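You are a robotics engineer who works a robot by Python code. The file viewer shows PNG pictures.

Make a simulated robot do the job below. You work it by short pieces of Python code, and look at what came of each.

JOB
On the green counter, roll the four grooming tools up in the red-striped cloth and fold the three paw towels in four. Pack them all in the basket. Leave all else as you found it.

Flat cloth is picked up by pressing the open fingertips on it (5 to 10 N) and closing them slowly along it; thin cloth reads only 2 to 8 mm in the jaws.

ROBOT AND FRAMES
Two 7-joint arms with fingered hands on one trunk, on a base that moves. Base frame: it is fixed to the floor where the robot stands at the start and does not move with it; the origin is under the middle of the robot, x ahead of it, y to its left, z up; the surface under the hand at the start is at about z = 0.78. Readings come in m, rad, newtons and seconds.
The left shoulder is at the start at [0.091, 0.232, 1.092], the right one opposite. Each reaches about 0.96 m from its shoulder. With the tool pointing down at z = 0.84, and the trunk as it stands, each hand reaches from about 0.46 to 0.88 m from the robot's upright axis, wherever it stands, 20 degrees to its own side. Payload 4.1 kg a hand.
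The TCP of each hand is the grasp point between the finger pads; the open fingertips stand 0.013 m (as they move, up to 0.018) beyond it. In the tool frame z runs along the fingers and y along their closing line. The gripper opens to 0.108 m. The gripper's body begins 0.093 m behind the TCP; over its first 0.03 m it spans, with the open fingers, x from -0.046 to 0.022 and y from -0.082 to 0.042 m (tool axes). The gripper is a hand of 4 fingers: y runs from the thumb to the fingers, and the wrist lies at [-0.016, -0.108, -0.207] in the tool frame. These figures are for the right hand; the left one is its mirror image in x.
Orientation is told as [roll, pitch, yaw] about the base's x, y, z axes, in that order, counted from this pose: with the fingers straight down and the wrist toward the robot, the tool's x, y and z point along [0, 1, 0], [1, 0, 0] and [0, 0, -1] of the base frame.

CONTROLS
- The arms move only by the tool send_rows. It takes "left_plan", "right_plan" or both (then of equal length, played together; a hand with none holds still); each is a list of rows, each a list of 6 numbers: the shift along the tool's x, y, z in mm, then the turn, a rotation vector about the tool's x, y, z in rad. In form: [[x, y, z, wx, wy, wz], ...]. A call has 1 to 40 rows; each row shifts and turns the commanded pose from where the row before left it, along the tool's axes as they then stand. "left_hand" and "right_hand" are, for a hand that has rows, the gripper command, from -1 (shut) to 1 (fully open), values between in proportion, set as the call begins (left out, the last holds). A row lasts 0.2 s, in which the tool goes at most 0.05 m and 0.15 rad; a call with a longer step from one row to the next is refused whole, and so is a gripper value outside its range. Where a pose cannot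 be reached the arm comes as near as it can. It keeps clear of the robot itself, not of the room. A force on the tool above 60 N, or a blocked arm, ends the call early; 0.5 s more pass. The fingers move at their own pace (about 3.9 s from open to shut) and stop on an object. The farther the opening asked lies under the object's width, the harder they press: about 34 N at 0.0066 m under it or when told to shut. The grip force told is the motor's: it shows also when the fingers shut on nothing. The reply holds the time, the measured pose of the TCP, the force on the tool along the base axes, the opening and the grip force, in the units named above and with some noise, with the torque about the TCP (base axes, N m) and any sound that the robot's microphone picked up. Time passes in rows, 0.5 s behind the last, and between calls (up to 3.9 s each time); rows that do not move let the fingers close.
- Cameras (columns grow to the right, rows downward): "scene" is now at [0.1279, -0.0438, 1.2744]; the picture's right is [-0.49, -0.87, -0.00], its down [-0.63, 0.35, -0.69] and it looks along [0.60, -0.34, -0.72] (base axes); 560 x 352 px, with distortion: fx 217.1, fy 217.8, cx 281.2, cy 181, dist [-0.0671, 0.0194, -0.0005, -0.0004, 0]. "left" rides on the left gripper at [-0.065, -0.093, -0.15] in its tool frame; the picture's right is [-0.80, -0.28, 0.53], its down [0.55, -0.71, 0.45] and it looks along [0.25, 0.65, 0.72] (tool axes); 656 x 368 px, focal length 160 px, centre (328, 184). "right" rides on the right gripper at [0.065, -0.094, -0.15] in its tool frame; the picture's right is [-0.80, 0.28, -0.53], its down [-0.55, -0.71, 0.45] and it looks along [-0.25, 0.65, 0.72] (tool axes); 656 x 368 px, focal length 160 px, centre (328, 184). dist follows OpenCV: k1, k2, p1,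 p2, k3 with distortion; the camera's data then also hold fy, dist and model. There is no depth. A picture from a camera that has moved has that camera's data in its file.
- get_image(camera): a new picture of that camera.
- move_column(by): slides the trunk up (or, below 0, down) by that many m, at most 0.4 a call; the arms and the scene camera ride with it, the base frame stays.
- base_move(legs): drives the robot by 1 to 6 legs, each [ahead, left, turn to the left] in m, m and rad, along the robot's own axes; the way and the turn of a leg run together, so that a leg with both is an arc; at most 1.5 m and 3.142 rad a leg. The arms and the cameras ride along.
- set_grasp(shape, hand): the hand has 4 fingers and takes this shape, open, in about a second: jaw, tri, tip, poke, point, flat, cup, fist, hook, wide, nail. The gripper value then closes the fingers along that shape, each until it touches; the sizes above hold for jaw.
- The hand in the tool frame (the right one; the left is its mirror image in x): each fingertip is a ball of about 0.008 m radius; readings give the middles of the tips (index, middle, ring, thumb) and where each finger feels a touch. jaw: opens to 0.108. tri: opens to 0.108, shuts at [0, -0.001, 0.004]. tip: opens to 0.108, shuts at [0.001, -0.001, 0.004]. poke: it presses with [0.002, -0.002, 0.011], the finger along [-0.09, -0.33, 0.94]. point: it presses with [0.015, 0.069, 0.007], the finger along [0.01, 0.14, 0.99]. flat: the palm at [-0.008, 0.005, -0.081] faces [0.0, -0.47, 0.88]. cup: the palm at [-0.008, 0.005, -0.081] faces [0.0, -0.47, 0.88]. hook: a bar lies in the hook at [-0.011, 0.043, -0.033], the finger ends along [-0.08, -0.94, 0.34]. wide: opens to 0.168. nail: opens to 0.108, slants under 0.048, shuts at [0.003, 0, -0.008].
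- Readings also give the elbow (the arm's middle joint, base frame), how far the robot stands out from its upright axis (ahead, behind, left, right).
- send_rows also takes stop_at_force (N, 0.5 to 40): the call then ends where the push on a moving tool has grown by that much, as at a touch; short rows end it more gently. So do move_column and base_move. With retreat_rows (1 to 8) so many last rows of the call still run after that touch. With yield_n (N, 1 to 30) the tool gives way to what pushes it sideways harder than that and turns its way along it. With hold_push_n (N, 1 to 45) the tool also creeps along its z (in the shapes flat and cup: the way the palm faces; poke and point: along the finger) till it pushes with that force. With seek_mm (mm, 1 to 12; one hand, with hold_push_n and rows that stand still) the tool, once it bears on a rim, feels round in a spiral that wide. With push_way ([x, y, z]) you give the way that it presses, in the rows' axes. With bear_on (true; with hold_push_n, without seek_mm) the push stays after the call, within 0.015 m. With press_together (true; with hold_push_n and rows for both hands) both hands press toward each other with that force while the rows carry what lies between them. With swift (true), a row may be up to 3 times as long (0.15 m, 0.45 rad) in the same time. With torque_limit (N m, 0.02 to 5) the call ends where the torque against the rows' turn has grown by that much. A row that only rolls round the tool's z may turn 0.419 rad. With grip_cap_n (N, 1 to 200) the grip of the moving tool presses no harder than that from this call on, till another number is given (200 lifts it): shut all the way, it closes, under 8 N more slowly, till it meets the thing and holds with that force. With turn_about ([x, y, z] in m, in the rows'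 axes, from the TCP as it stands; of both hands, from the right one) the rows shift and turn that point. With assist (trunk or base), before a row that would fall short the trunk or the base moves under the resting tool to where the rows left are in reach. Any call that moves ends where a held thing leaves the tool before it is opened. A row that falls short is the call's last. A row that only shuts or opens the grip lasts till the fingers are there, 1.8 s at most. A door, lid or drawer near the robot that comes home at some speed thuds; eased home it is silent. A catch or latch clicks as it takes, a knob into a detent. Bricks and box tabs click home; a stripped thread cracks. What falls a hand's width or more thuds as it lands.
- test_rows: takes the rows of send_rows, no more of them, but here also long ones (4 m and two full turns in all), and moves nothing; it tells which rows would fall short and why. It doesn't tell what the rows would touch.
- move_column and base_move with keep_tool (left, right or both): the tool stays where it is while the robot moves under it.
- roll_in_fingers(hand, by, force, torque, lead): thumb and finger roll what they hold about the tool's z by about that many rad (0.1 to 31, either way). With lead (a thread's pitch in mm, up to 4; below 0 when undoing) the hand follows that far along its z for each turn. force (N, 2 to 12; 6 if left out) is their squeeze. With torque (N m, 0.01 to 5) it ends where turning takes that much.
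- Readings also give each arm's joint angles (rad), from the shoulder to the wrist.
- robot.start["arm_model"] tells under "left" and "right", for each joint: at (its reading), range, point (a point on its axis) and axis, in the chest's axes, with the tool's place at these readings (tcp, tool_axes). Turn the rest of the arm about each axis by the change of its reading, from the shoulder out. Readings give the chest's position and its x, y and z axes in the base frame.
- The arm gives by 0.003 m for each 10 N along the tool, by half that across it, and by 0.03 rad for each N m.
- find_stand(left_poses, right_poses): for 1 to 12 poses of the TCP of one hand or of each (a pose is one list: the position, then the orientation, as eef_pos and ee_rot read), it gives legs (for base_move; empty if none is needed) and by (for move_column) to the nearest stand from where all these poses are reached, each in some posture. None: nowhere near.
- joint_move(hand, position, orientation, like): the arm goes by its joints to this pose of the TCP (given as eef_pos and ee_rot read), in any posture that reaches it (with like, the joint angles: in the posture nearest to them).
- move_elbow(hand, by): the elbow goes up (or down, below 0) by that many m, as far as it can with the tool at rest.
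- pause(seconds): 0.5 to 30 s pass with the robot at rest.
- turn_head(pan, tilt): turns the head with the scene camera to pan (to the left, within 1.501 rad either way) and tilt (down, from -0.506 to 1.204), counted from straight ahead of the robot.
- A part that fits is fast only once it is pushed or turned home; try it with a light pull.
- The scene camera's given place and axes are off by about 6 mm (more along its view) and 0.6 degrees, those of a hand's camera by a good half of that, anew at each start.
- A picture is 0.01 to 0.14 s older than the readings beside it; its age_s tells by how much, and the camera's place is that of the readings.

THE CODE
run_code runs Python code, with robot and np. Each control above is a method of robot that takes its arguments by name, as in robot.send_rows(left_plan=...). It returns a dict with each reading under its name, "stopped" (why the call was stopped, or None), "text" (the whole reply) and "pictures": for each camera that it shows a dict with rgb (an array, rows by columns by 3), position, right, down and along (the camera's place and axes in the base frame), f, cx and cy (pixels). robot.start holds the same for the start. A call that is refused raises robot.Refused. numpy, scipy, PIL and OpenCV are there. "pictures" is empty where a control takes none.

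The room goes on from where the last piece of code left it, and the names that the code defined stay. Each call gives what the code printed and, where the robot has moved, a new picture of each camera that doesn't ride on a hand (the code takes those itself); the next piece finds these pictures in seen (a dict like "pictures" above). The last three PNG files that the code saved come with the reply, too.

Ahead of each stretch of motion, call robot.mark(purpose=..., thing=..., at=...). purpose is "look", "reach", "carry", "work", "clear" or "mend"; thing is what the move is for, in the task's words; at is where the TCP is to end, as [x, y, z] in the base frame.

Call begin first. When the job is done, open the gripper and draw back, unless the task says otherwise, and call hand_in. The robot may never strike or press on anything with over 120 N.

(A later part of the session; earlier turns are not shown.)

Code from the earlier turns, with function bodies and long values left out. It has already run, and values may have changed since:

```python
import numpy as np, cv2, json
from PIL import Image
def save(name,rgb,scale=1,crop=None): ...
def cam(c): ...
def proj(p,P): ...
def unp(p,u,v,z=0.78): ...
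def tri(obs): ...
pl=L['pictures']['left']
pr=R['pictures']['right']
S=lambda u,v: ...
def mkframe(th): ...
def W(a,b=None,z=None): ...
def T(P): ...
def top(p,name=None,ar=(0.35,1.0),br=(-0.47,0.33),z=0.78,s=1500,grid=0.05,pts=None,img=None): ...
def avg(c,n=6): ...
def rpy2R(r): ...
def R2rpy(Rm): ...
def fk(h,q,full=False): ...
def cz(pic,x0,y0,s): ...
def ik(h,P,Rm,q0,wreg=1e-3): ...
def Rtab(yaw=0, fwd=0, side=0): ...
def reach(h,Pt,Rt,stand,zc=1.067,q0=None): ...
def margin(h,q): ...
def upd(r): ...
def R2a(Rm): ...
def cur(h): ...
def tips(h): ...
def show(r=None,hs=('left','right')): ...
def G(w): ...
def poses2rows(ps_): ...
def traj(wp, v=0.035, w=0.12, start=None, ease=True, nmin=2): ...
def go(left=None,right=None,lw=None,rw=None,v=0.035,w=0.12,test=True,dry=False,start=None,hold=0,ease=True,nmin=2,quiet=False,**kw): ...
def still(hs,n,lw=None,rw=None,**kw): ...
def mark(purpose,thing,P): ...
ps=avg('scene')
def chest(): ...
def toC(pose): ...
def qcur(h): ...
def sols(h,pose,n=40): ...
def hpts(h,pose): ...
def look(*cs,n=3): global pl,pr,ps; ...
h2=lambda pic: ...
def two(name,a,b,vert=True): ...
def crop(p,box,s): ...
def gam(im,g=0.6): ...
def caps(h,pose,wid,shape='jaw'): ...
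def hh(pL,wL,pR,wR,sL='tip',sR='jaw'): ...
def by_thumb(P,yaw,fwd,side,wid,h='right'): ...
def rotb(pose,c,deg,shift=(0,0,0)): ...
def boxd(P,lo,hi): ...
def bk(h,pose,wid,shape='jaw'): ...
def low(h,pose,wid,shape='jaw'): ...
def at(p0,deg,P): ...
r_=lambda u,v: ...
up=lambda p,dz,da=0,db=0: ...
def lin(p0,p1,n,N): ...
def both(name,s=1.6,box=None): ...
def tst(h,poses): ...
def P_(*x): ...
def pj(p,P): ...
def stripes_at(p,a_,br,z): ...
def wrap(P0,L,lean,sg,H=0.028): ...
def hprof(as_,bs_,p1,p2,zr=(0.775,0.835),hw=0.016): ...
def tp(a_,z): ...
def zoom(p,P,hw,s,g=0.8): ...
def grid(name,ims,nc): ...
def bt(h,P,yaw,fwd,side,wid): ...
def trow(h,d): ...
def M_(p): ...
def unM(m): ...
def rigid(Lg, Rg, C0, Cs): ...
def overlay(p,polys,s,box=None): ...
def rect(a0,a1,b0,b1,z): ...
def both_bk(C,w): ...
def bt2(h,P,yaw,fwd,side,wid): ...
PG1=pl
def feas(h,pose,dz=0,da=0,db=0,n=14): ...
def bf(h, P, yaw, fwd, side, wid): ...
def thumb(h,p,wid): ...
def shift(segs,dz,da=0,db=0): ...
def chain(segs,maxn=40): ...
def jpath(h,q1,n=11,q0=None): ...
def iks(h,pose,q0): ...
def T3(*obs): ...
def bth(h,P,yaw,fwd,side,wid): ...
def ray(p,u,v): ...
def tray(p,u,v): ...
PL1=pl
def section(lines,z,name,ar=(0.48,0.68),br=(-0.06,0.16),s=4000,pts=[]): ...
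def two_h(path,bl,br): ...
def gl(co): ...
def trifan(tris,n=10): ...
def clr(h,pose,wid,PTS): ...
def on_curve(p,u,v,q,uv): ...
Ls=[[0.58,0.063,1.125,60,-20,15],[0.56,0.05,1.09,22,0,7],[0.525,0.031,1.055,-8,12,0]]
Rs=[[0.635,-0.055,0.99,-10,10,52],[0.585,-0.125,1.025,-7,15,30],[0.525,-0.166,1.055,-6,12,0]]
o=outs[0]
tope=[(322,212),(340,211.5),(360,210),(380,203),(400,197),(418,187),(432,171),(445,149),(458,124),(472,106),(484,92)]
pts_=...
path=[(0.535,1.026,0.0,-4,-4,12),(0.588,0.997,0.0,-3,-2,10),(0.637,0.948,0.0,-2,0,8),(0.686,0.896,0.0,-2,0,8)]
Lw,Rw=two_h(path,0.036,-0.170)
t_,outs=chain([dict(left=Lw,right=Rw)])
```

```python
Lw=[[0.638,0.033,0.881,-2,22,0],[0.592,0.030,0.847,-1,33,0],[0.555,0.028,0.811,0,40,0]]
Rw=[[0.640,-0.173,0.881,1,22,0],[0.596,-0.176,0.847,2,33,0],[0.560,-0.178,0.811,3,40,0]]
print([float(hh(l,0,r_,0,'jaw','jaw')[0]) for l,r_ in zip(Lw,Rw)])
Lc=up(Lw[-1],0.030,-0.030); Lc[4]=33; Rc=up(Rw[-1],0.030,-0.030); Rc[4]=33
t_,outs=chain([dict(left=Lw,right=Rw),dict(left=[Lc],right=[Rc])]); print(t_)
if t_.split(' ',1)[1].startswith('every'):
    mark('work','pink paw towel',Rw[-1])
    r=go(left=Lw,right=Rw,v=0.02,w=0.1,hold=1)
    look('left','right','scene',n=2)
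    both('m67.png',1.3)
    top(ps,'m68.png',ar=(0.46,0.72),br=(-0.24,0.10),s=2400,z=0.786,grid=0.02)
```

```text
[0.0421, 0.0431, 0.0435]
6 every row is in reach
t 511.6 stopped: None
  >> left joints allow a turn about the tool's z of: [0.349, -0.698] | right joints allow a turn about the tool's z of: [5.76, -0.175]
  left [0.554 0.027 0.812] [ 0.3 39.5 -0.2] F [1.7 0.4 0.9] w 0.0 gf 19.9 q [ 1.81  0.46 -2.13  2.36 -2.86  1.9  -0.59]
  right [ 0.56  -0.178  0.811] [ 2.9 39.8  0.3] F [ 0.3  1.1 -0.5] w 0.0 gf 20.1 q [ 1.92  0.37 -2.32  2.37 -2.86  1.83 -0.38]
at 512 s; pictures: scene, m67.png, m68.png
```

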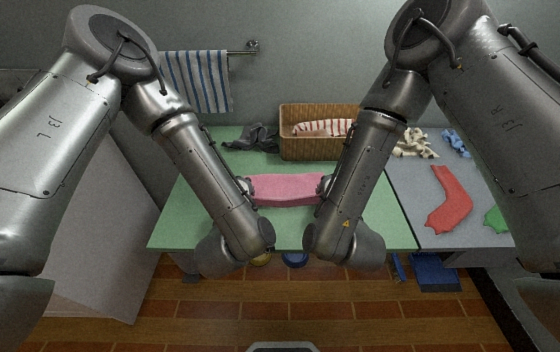

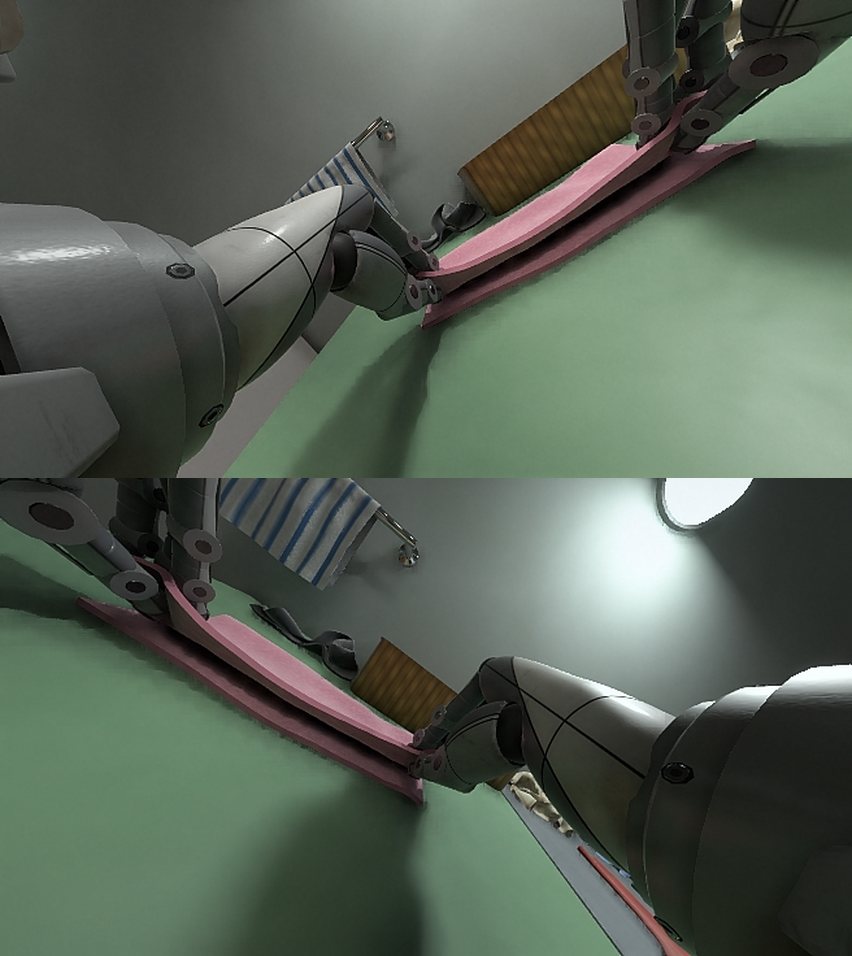

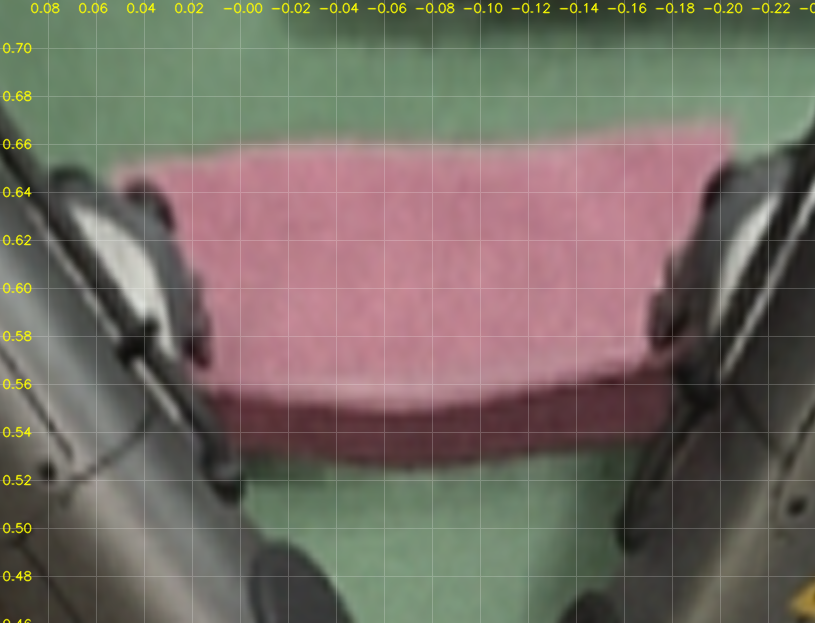

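```python
La=cur('left');Ra=cur('right')
Lb=up(La,0.001,-0.001); Rb=up(Ra,0.001,-0.002)
Lc=up(La,0.030,-0.030); Lc[4]=33; Rc=up(Ra,0.030,-0.031); Rc[4]=33
Lp=[[0.55,0.05,0.89,0,20,0],[0.60,0.11,0.92,5,14,0],[0.66,0.15,0.93,10,10,0]]
Rs=[[0.55,-0.165,0.89,15,15,0],[0.575,-0.125,0.895,55,5,0],[0.595,-0.088,0.87,93,0,0]]
A1=[[0.65,-0.17,1.01,92,-8,0],[0.74,-0.26,1.025,90,-22,-2],[0.802,-0.305,0.99,90,-30,-2],[0.803,-0.33,0.925,90,-35,-2]]
A2=[[0.803,-0.348,0.895,90,-35,-1],[0.803,-0.31,0.868,90,-36,-1],[0.803,-0.268,0.826,90,-38,0]]
A3=[[0.803,-0.245,0.86,90,-38,0],[0.79,-0.24,0.94,88,-25,0]]
A4=[[0.74,-0.22,0.99,60,-10,10],[0.63,-0.19,0.985,22,12,35],[0.575,-0.145,0.95,0,10,50]]
segs=[dict(left=[Lb,Lc],right=[Rb,Rc]),dict(left=Lp,right=Rs),dict(right=[[0.595,-0.088,0.797,93,1,0]]),dict(right=[[0.595,-0.088,0.95,93,0,0]]),dict(right=A1),dict(right=A2),dict(right=A3),dict(right=A4)]
t_,outs=chain(segs); print(t_[:500])
o=outs[1]; print([float(hh(l,0.024,r_,0.07,'jaw','jaw')[0]) for l,r_ in zip(o['left'],o['right'])])
print([bk('right',q,0.0) for q in A1+A2],[bk('right',q,0.03) for q in A3+A4])
BROWN=trifan([((0.74,-0.115,0.803),(0.868,-0.115,0.803),(0.74,-0.235,0.825)),((0.868,-0.115,0.803),(0.868,-0.235,0.825),(0.74,-0.235,0.825)),((0.74,-0.235,0.825),(0.868,-0.235,0.825),(0.74,-0.248,0.805)),((0.868,-0.248,0.805),(0.868,-0.235,0.825),(0.74,-0.248,0.805))])
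print(clr('right',A2[-1],0,BROWN),clr('right',A2[-1],0.03,BROWN))
```

```text
53 right hand would fall short: row 17, 18, 19, 20, 21, 22, 23, 24, 25, 26, 27, 28, 29, 30 (row 17: joint 3, 5 at its end ; short by 0.055 m and 0.105 rad; another posture of the arm reaches the last pose) || segs of rows: 01111111112333444444455666777777777
[0.0419, 0.0547, 0.068, 0.0818, 0.0971, 0.1135, 0.1304, 0.1467, 0.1488, 0.1434, 0.1386, 0.135, 0.133, 0.1327, 0.1342]
[0.1183, 0.1235, 0.1065, 0.0593, 0.0287, 0.0533, 0.046] [0.0508, 0.0569, 0.09, 0.0951, 0.1189]
(-0.0004, 9) (-0.0079, 10)
at 512 s; pictures: scene
```

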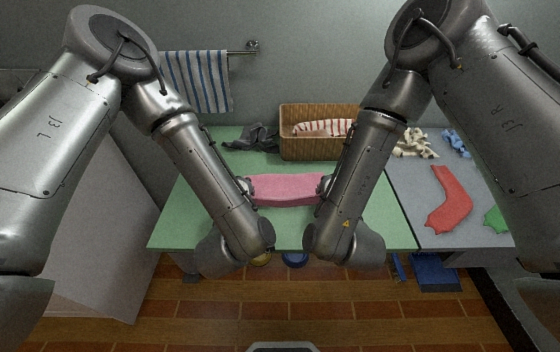

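```python
Lp=[[0.55,0.075,0.89,0,20,0],[0.58,0.18,0.93,3,14,0],[0.63,0.225,0.94,5,10,0]]
Rs=[[0.55,-0.165,0.89,-3,15,0],[0.575,-0.115,0.895,-47,5,0],[0.595,-0.068,0.86,-87,0,0]]
A1=[[0.64,-0.16,1.0,-60,-5,0],[0.72,-0.27,1.025,-20,-12,0],[0.785,-0.315,0.99,0,-22,0],[0.775,-0.316,0.925,0,-28,0]]
A2=[[0.765,-0.316,0.895,0,-28,0],[0.803,-0.316,0.868,0,-25,0],[0.843,-0.316,0.824,0,-20,0]]
A3=[[0.845,-0.316,0.87,0,-15,0],[0.80,-0.30,0.96,0,-5,10]]
A4=[[0.66,-0.2,0.985,0,8,35],[0.575,-0.145,0.95,0,10,50]]
segs=[dict(left=[Lb,Lc],right=[Rb,Rc]),dict(left=Lp,right=Rs),dict(right=[[0.595,-0.068,0.797,-87,1,0]]),dict(right=[[0.595,-0.068,0.95,-87,0,0]]),dict(right=A1),dict(right=A2),dict(right=A3),dict(right=A4)]
t_,outs=chain(segs); print(t_[:500])
o=outs[1]; print([float(hh(l,0.024,r_,0.07,'jaw','jaw')[0]) for l,r_ in zip(o['left'],o['right'])])
print([bk('right',q,0.0) for q in A1+A2],[bk('right',q,0.03) for q in A2[-1:]+A3+A4])
if t_.split(' ',1)[1].startswith('every'):
    mark('clear','pink paw towel',Rc)
    r=go(left=[Lb],right=[Rb],lw=0.022,rw=0.022,nmin=4,ease=False,quiet=True)
    r=go(left=[Lc],right=[Rc],v=0.012,w=0.06,quiet=True)
    mark('reach','pink paw towel',Rs[-1])
    r=go(left=Lp,right=Rs,rw=0.07,v=0.035,w=0.13,hold=1)
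    look('left','right','scene',n=3)
    grid('m69.png',[Image.fromarray(top(q,None,ar=(0.48,0.72),br=(-0.24,0.10),s=2000,z=0.789,grid=0.02)) for q in (pr,ps)],2)
    both('m70.png',1.3)
```

```text
52 right hand would fall short: row 27 (row 27: joint 7 at its end ; short by 0.02 m and 0.017 rad; another posture of the arm reaches the last pose) || segs of rows: 01111111111233344444444445566677777
[0.0419, 0.0516, 0.0589, 0.0638, 0.0661, 0.0677, 0.0702, 0.0752, 0.0834, 0.0764, 0.0686, 0.0617, 0.0557, 0.0507, 0.0469, 0.0443]
[0.1214, 0.1249, 0.1003, 0.046, 0.0198, 0.0385, 0.0247] [0.0247, 0.0345, 0.0786, 0.0821, 0.1189]
at 512 s; pictures: scene
```

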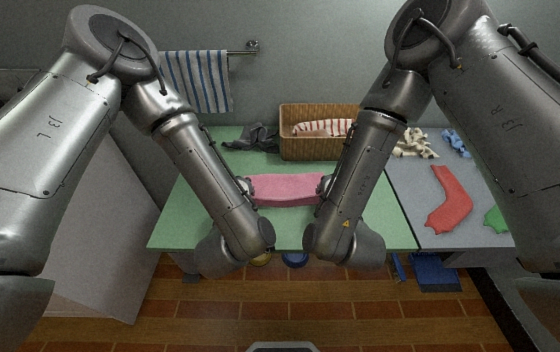

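```python
Lp=[[0.55,0.075,0.89,0,20,0],[0.58,0.19,0.93,0,14,0],[0.62,0.235,0.94,0,10,0]]
okk=False
for end in ([0.843,-0.316,0.824,0,-14,0],[0.84,-0.316,0.824,-5,-16,0],[0.838,-0.316,0.824,0,-10,0]):
    A2=[[0.765,-0.316,0.895,0,-26,0],[0.803,-0.316,0.868,0,-21,0],end]
    A3=[[0.84,-0.316,0.87,0,-8,0],[0.80,-0.30,0.96,0,0,10]]
    segs=[dict(left=[Lb,Lc],right=[Rb,Rc]),dict(left=Lp,right=Rs),dict(right=[[0.595,-0.068,0.797,-87,1,0]]),dict(right=[[0.595,-0.068,0.95,-87,0,0]]),dict(right=A1),dict(right=A2),dict(right=A3),dict(right=A4)]
    t_,outs=chain(segs); print(end,t_[:200])
    if t_.split(' ',1)[1].startswith('every'): okk=True; break
if okk:
    mark('clear','pink paw towel',Rc)
    r=go(left=[Lb],right=[Rb],lw=0.022,rw=0.022,nmin=4,ease=False,quiet=True)
    r=go(left=[Lc],right=[Rc],v=0.012,w=0.06,quiet=True)
    mark('reach','pink paw towel',Rs[-1])
    r=go(left=Lp,right=Rs,rw=0.07,v=0.035,w=0.13,hold=1)
    look('left','right','scene',n=3)
    grid('m69.png',[Image.fromarray(top(q,None,ar=(0.48,0.72),br=(-0.24,0.10),s=2000,z=0.789,grid=0.02)) for q in (pr,ps)],2)
    both('m70.png',1.3)
```

```text
[0.843, -0.316, 0.824, 0, -14, 0] 52 every row is in reach
t 519.4 stopped: None
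  >> left joints allow a turn about the tool's z of: [0.349, -5.585] | right joints allow a turn about the tool's z of: [5.411, -2.094]
  left [0.62  0.236 0.94 ] [ 0.1 10.1 -0.1] F [-0.7 -1.3 -0.3] w 0.0216 gf 0.1 q [ 2.13  1.45 -2.14  2.03 -2.01  0.73 -1.9 ]
  right [ 0.596 -0.068  0.859] [-86.9   0.3   0.1] F [-0.4  0.1  0.1] w 0.0695 gf 0.0 q [ 2.1   0.26 -2.17  1.29 -1.06  1.5  -0.54]
at 519 s; pictures: scene, m69.png, m70.png
```

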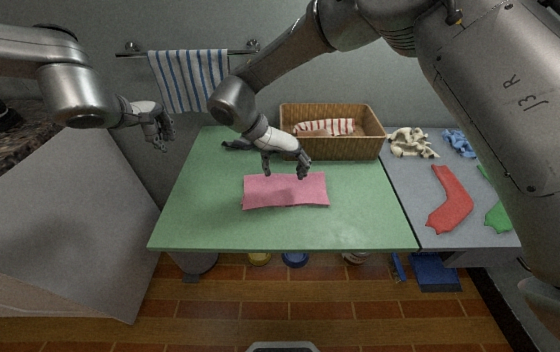

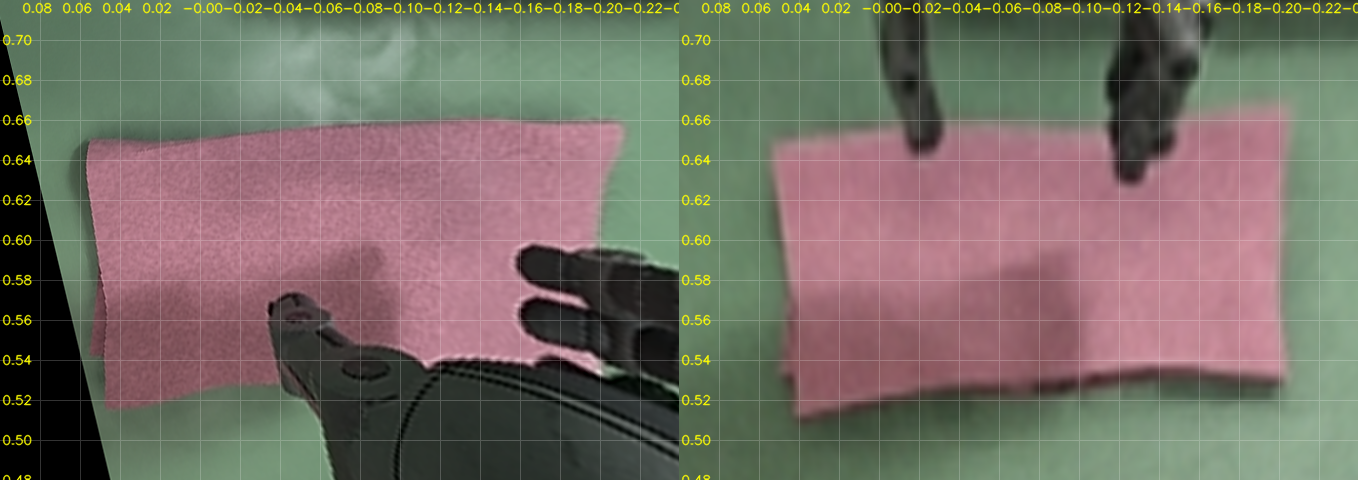

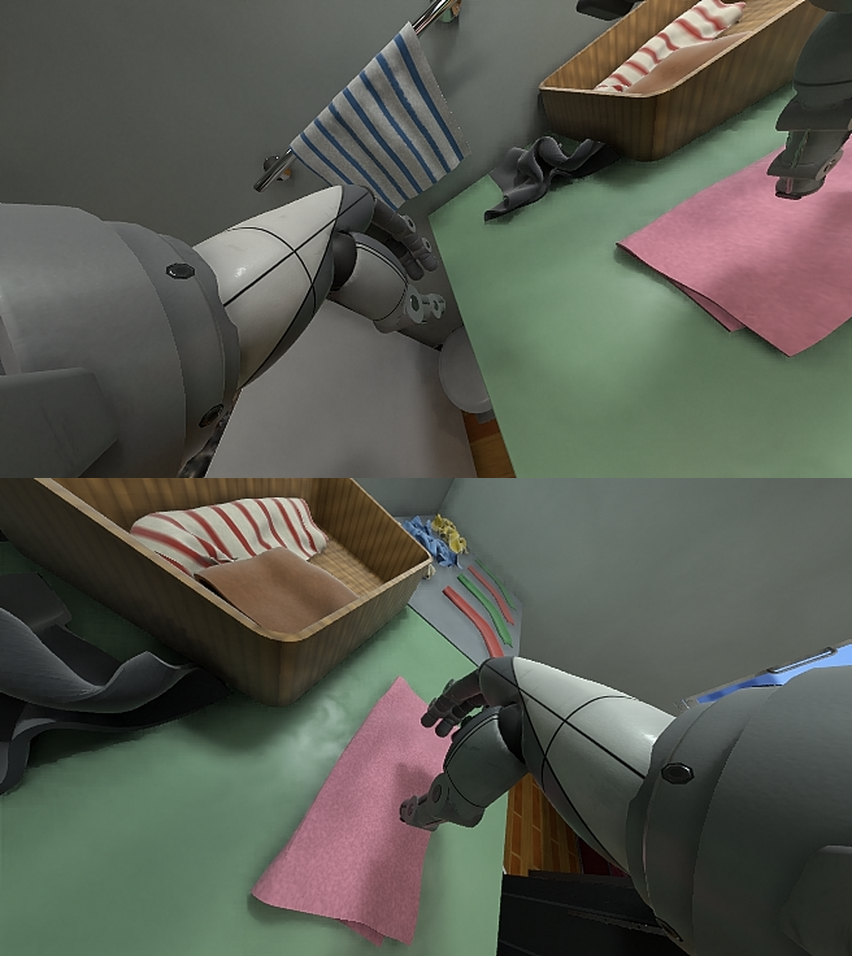

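```python
PRg=pr;PLg=pl;PSg=ps
gp=[0.596,-0.066,0.801,-87,1.2,0]
r=go(right=[gp],v=0.025,w=0.1,quiet=True)
r=still(['right'],5,hold_push_n=8)
mark('work','pink paw towel',gp)
r=still(['right'],15,rw=0.0,hold_push_n=8,grip_cap_n=20)
look('left','right','scene',n=1)
Cc=(0.595,-0.07,0.80)
grid('m71.png',[zoom(pl,Cc,90,3.4,0.7),zoom(pr,Cc,110,2.8,0.7),zoom(ps,Cc,55,5.5,0.7)],3)
top(ps,'m72.png',ar=(0.48,0.72),br=(-0.24,0.10),s=2000,z=0.789,grid=0.02)
```

```text
t 522.1 stopped: None
  >> left_mean force: [-1.03, -1.29, -0.5] | right_mean force: [-0.22, 0.38, 3.76] | right joints allow a turn about the tool's z of: [4.887, -4.189]
  right [ 0.596 -0.066  0.798] [-87.    0.9  -0.1] F [-0.8  0.4  5.8] w 0.0698 gf 0.1 q [ 1.96  0.21 -2.13  1.24 -1.16  1.5  -0.48]
t 528.6 stopped: None
  >> left_mean force: [-0.95, -1.33, -0.47] | right_mean force: [-0.31, 1.39, 7.58] | right joints allow a turn about the tool's z of: [4.887, -4.189]
  right [ 0.596 -0.066  0.798] [-87.    0.7  -0.1] F [-1.2  1.3  7.5] w 0.0 gf 20.5 q [ 1.96  0.22 -2.13  1.24 -1.16  1.5  -0.48]
at 529 s; pictures: scene, m71.png, m72.png
```

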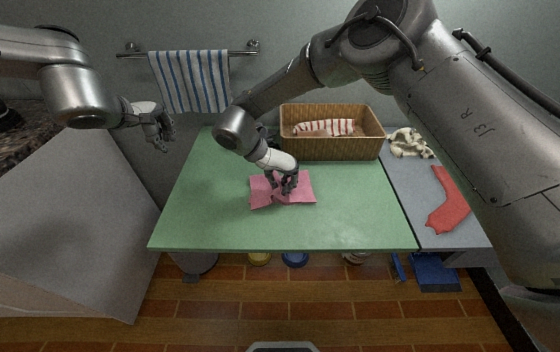

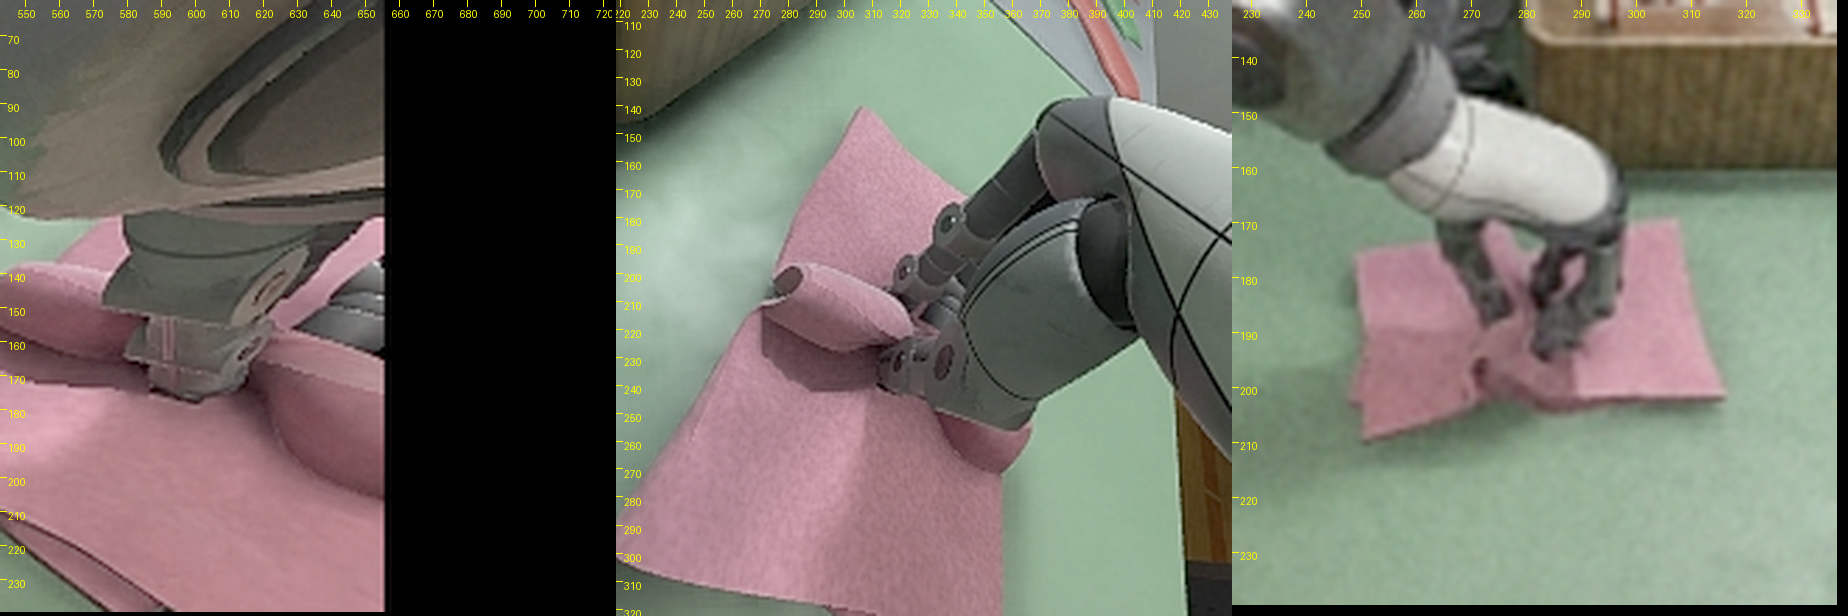

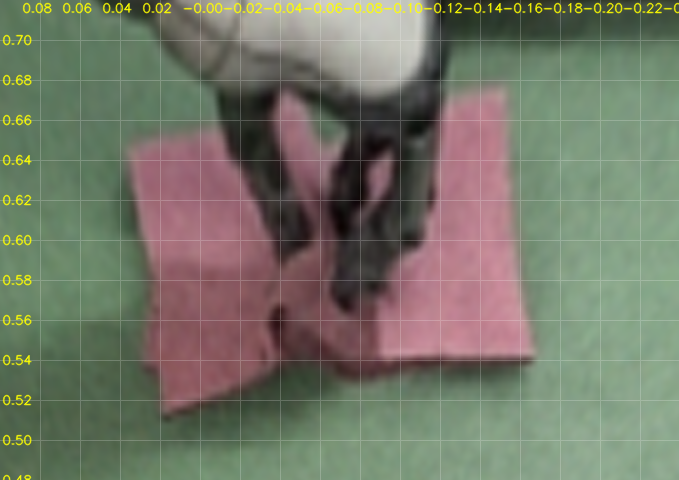

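```python
mark('carry','pink paw towel',[0.843,-0.316,0.824])
r=go(right=[[0.596,-0.066,0.83,-87,0,0],[0.603,-0.075,0.95,-84,0,0]],v=[0.012,0.025],w=0.1,hold=2)
look('left','right','scene',n=1)
Cc=(0.60,-0.075,0.89)
grid('m73.png',[zoom(pl,Cc,110,2.8,0.7),zoom(pr,Cc,100,3,0.7),zoom(ps,Cc,55,5.5,0.7)],3)
```

```text
t 531.3 stopped: None
  >> left_mean force: [-1.76, -0.65, -1.7] | right_mean force: [0.58, 0.62, -0.04] | right joints allow a turn about the tool's z of: [4.014, -2.443]
  right [ 0.602 -0.074  0.947] [-84.3   0.4  -0.1] F [ 0.4  0.8 -0.2] w 0.0 gf 19.6 q [ 2.14  0.38 -2.02  1.28 -1.14  1.68 -0.63]
at 533 s; pictures: scene, m73.png
```

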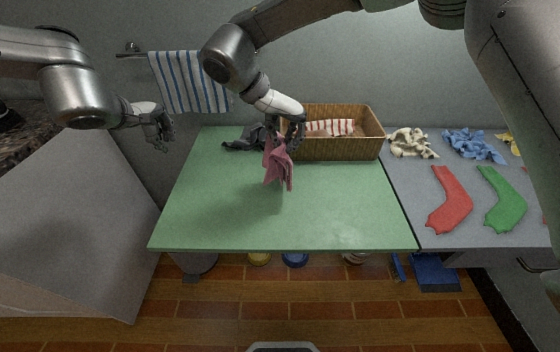

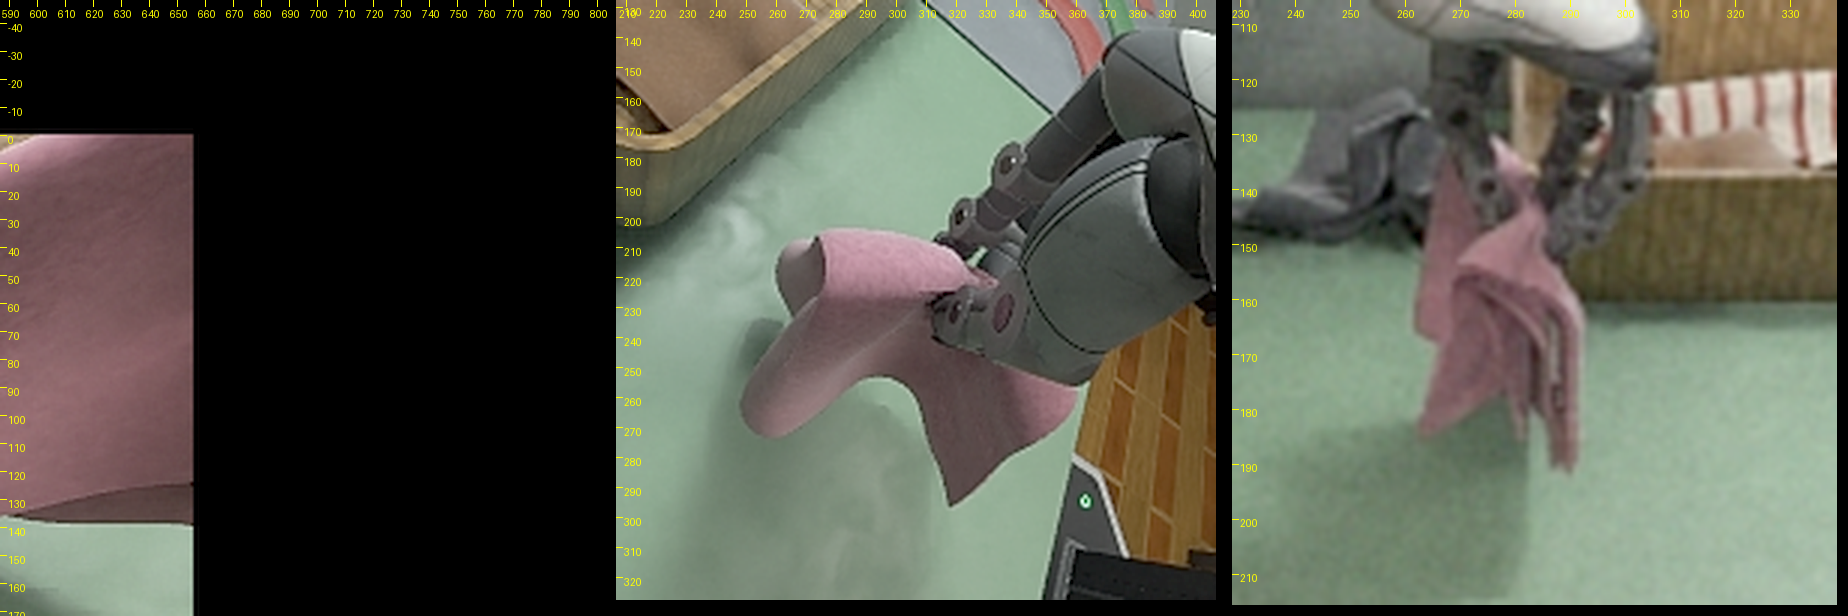

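```python
A1=[[0.625,-0.16,0.965,-55,-5,0],[0.66,-0.28,0.965,-15,-14,0],[0.715,-0.311,0.955,0,-24,0],[0.765,-0.311,0.935,0,-28,0],[0.803,-0.311,0.90,0,-26,0],[0.826,-0.311,0.865,0,-20,0],[0.843,-0.311,0.828,0,-14,0]]
t_,outs=chain([dict(right=A1)]); print(t_); print(min(bk('right',q,0) for q in outs[0]['right']))
if t_.split(' ',1)[1].startswith('every'):
    r=go(right=A1,v=[0.03,0.03,0.025,0.02,0.016,0.014,0.012],w=0.11,hold=2)
    look('right','scene',n=2)
    Cc=(0.8,-0.31,0.80)
    grid('m74.png',[zoom(pr,Cc,130,3.2,0.7),zoom(ps,Cc,45,8.5,0.7)],2)
    top(pr,'m75.png',ar=(0.70,0.95),br=(-0.42,-0.10),s=2400,z=0.795,grid=0.02)
```

```text
18 every row is in reach
0.0337
t 540.0 stopped: None
  >> left_mean force: [-1.33, -0.94, -1.28] | right_mean force: [0.28, -0.23, 1.2] | right joints allow a turn about the tool's z of: [0.873, 0.0]
  right [ 0.844 -0.311  0.828] [  0.1 -13.9  -0. ] F [ 0.4 -0.1  1.1] w 0.0 gf 20.0 q [ 1.53  0.72 -1.68  0.65 -1.29  1.01 -2.91]
at 540 s; pictures: scene, m74.png, m75.png
```

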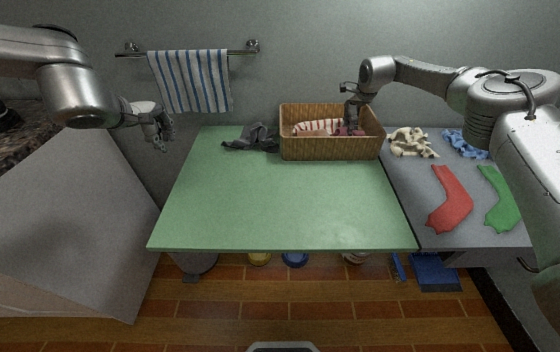

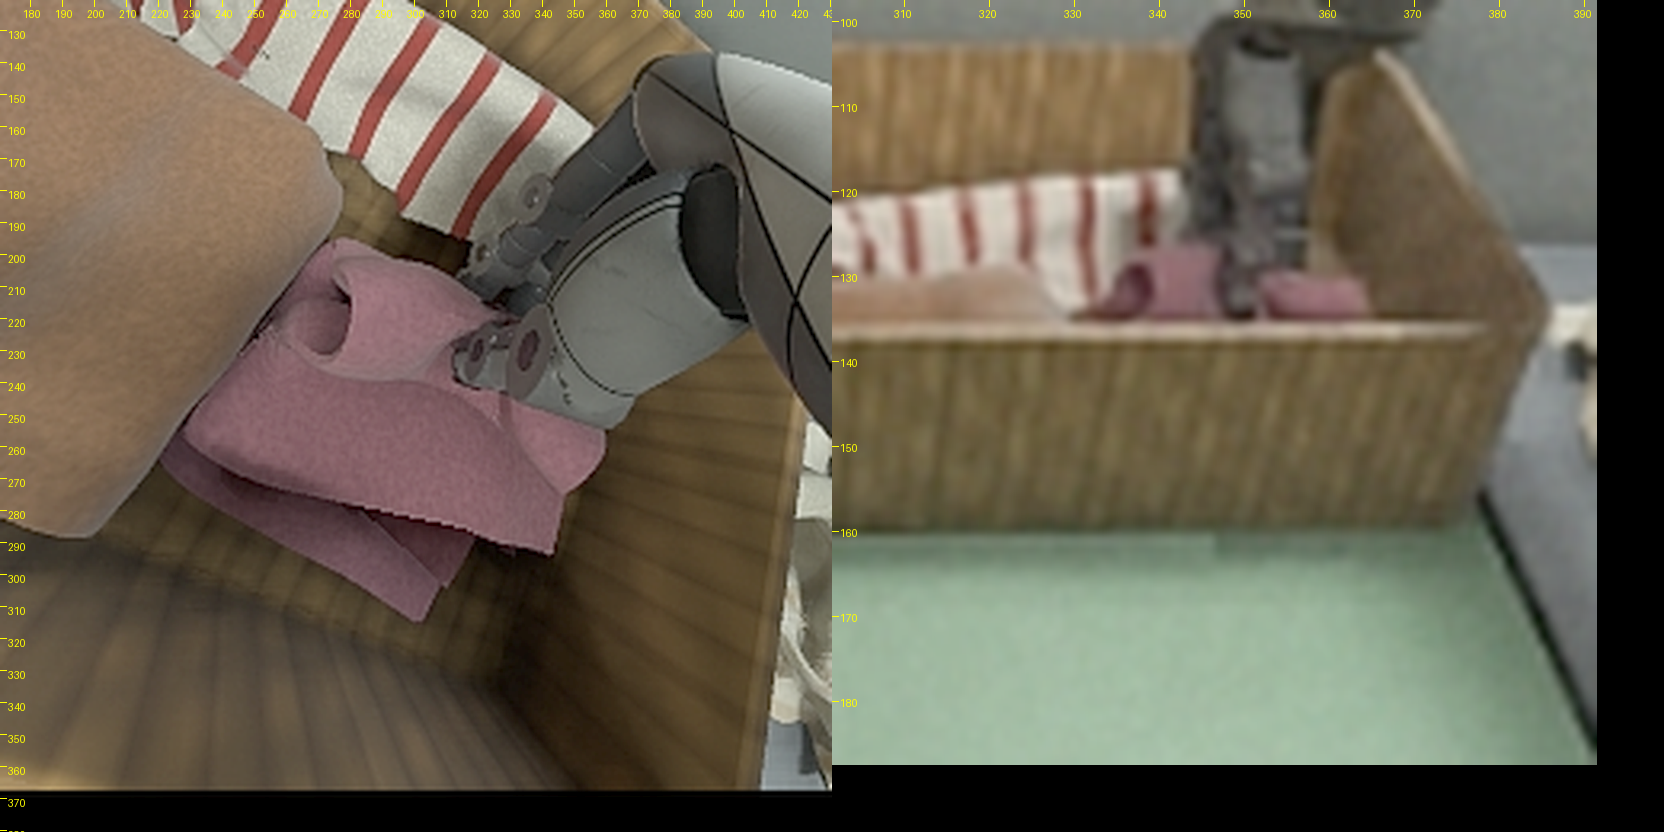

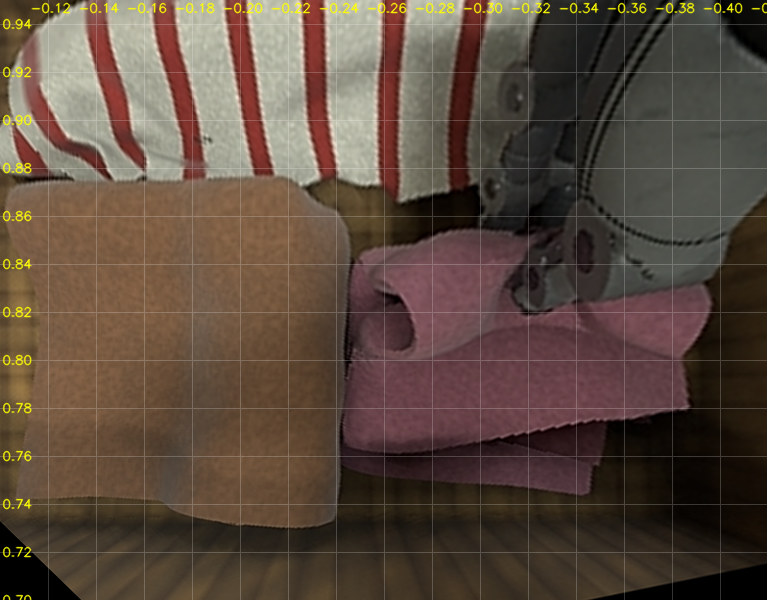

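```python
B1=[0.860,-0.311,0.831,0,-6,0]
t_,_=chain([dict(right=[B1]),dict(right=[[0.875,-0.311,0.84,0,0,0]])]); print(t_, bk('right',B1,0.032),bk('right',[0.875,-0.311,0.84,0,0,0],0.032))
mark('clear','pink paw towel',B1)
r=go(right=[B1],rw=0.032,nmin=6,ease=False,hold=2)
look('right','scene',n=2)
Cc=(0.81,-0.31,0.80)
grid('m76.png',[zoom(pr,Cc,110,3.8,0.7),zoom(ps,Cc,45,8.5,0.7)],2)
```

```text
2 every row is in reach 0.0218 0.0105
t 541.9 stopped: None
  >> left_mean force: [-1.14, -0.98, -1.29] | right_mean force: [-0.99, 0.96, -0.1] | right joints allow a turn about the tool's z of: [1.047, 0.0]
  right [ 0.86  -0.311  0.831] [-0.  -5.9 -0.2] F [-1.5  0.7 -0.2] w 0.0317 gf 0.0 q [ 1.54  0.76 -1.7   0.76 -1.38  0.85 -2.8 ]
at 542 s; pictures: scene, m76.png
```

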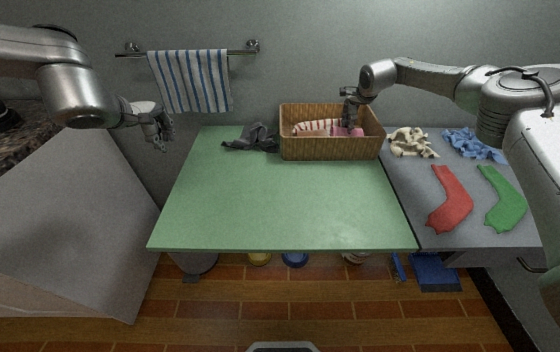

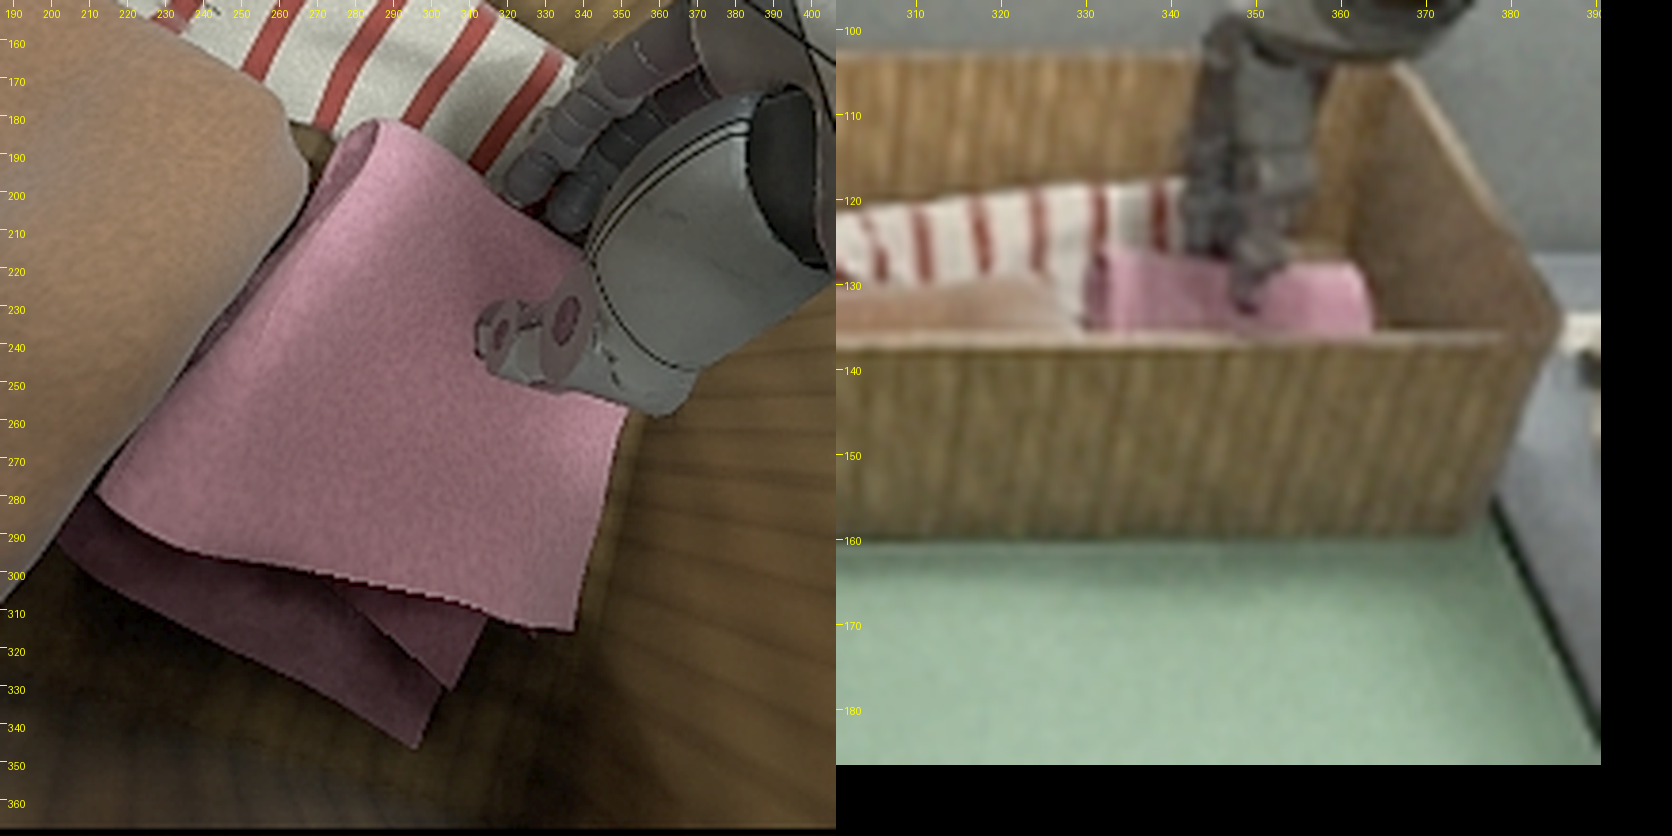

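```python
B2=[[0.860,-0.311,0.875,0,-4,0],[0.84,-0.30,0.935,0,0,0]]
t_,_=chain([dict(right=B2)]); print(t_,[bk('right',q,0.032) for q in B2])
r=go(right=B2,v=0.022,hold=1)
look('right','scene',n=3)
PRp=pr
zoom(pr,(0.81,-0.25,0.80),110,4.5,0.6).save('m77.png')
top(pr,'m78.png',ar=(0.70,0.95),br=(-0.42,-0.04),s=2400,z=0.80,grid=0.02)
```

```text
3 every row is in reach [0.0311, 0.0693]
t 543.7 stopped: None
  >> right joints allow a turn about the tool's z of: [1.396, -0.175]
  right [ 0.84  -0.3    0.936] [-0.1 -0.4 -0. ] F [0.5 0.6 0. ] w 0.0317 gf 0.1 q [ 1.71  0.91 -1.7   1.01 -1.47  0.88 -2.63]
at 544 s; pictures: scene, m77.png, m78.png
```

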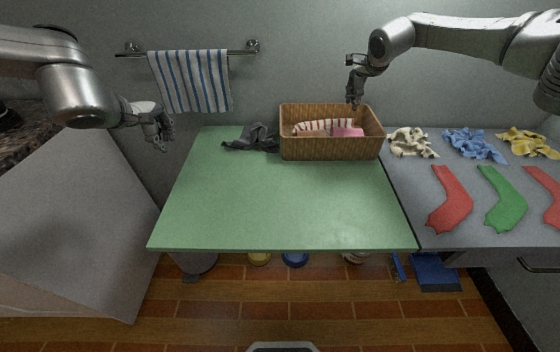

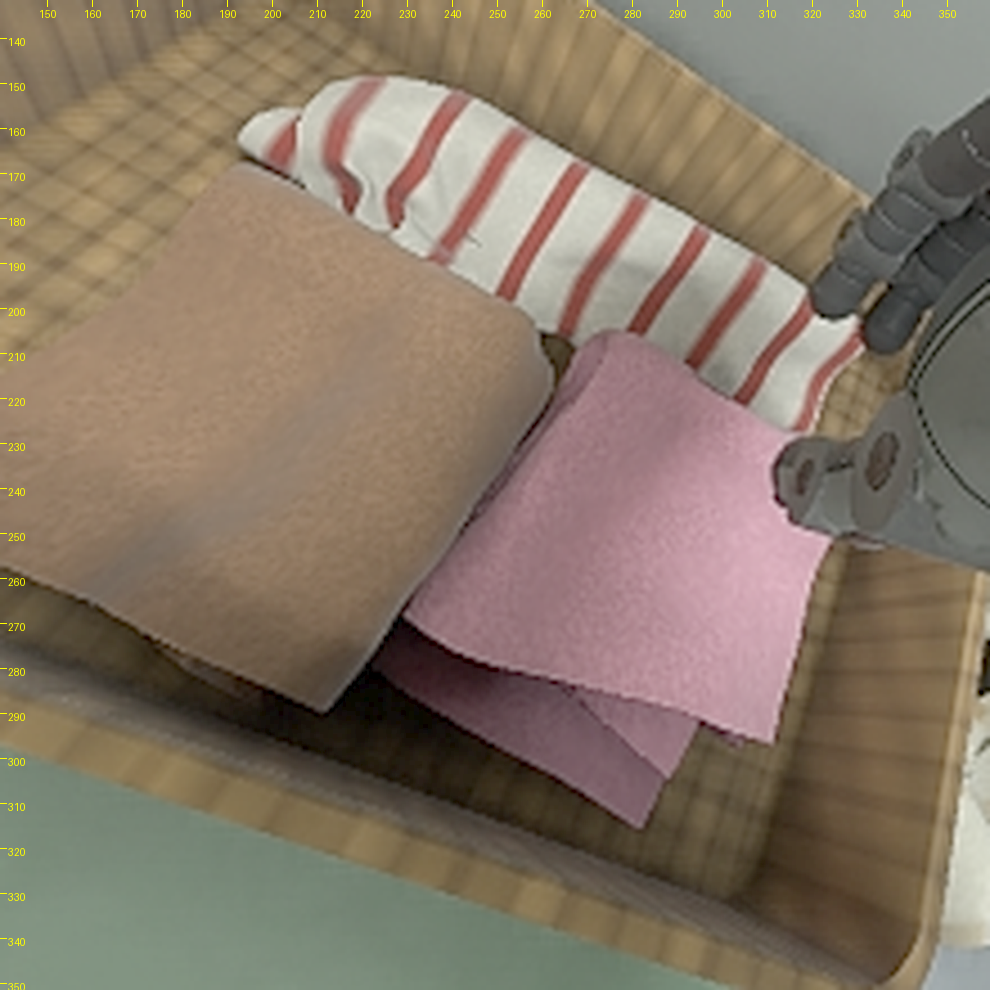

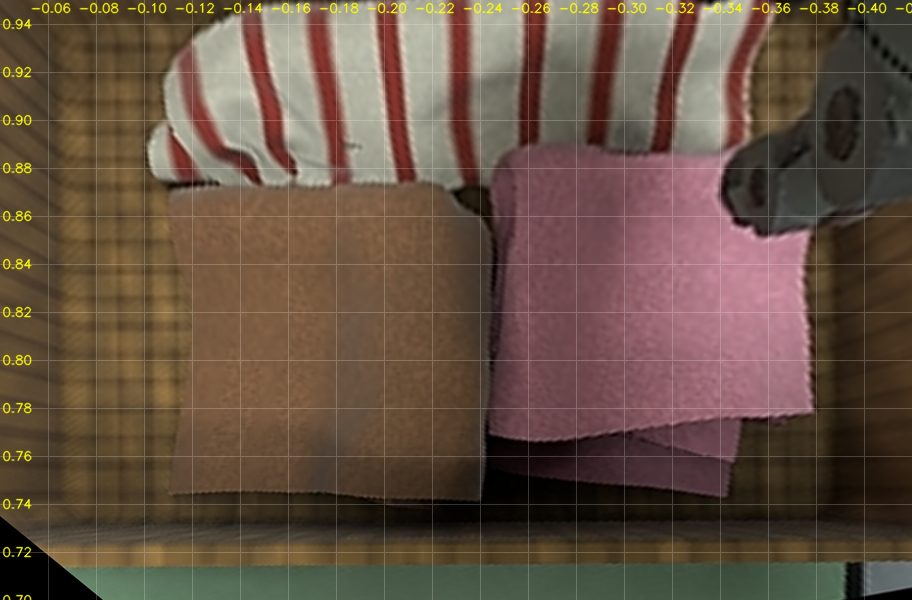

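```python
look('left','scene',n=8)
PLh=pl;PSh=ps
Cc=(0.82,0.08,0.80)
grid('m79.png',[zoom(pl,Cc,48,8,0.5),zoom(ps,Cc,32,12,0.5)],2)
grid('m80.png',[zoom(PG1,Cc,80,5,0.5),zoom(PL1,Cc,60,6.6,0.5)],2)
gam(crop(PRg,(0,30,260,290),3.5),0.5).save('m81.png')
print(T(np.array(pl['position'])))
```

```text
[0.501 0.169 1.071]
at 544 s; pictures: m79.png, m80.png, m81.png
```

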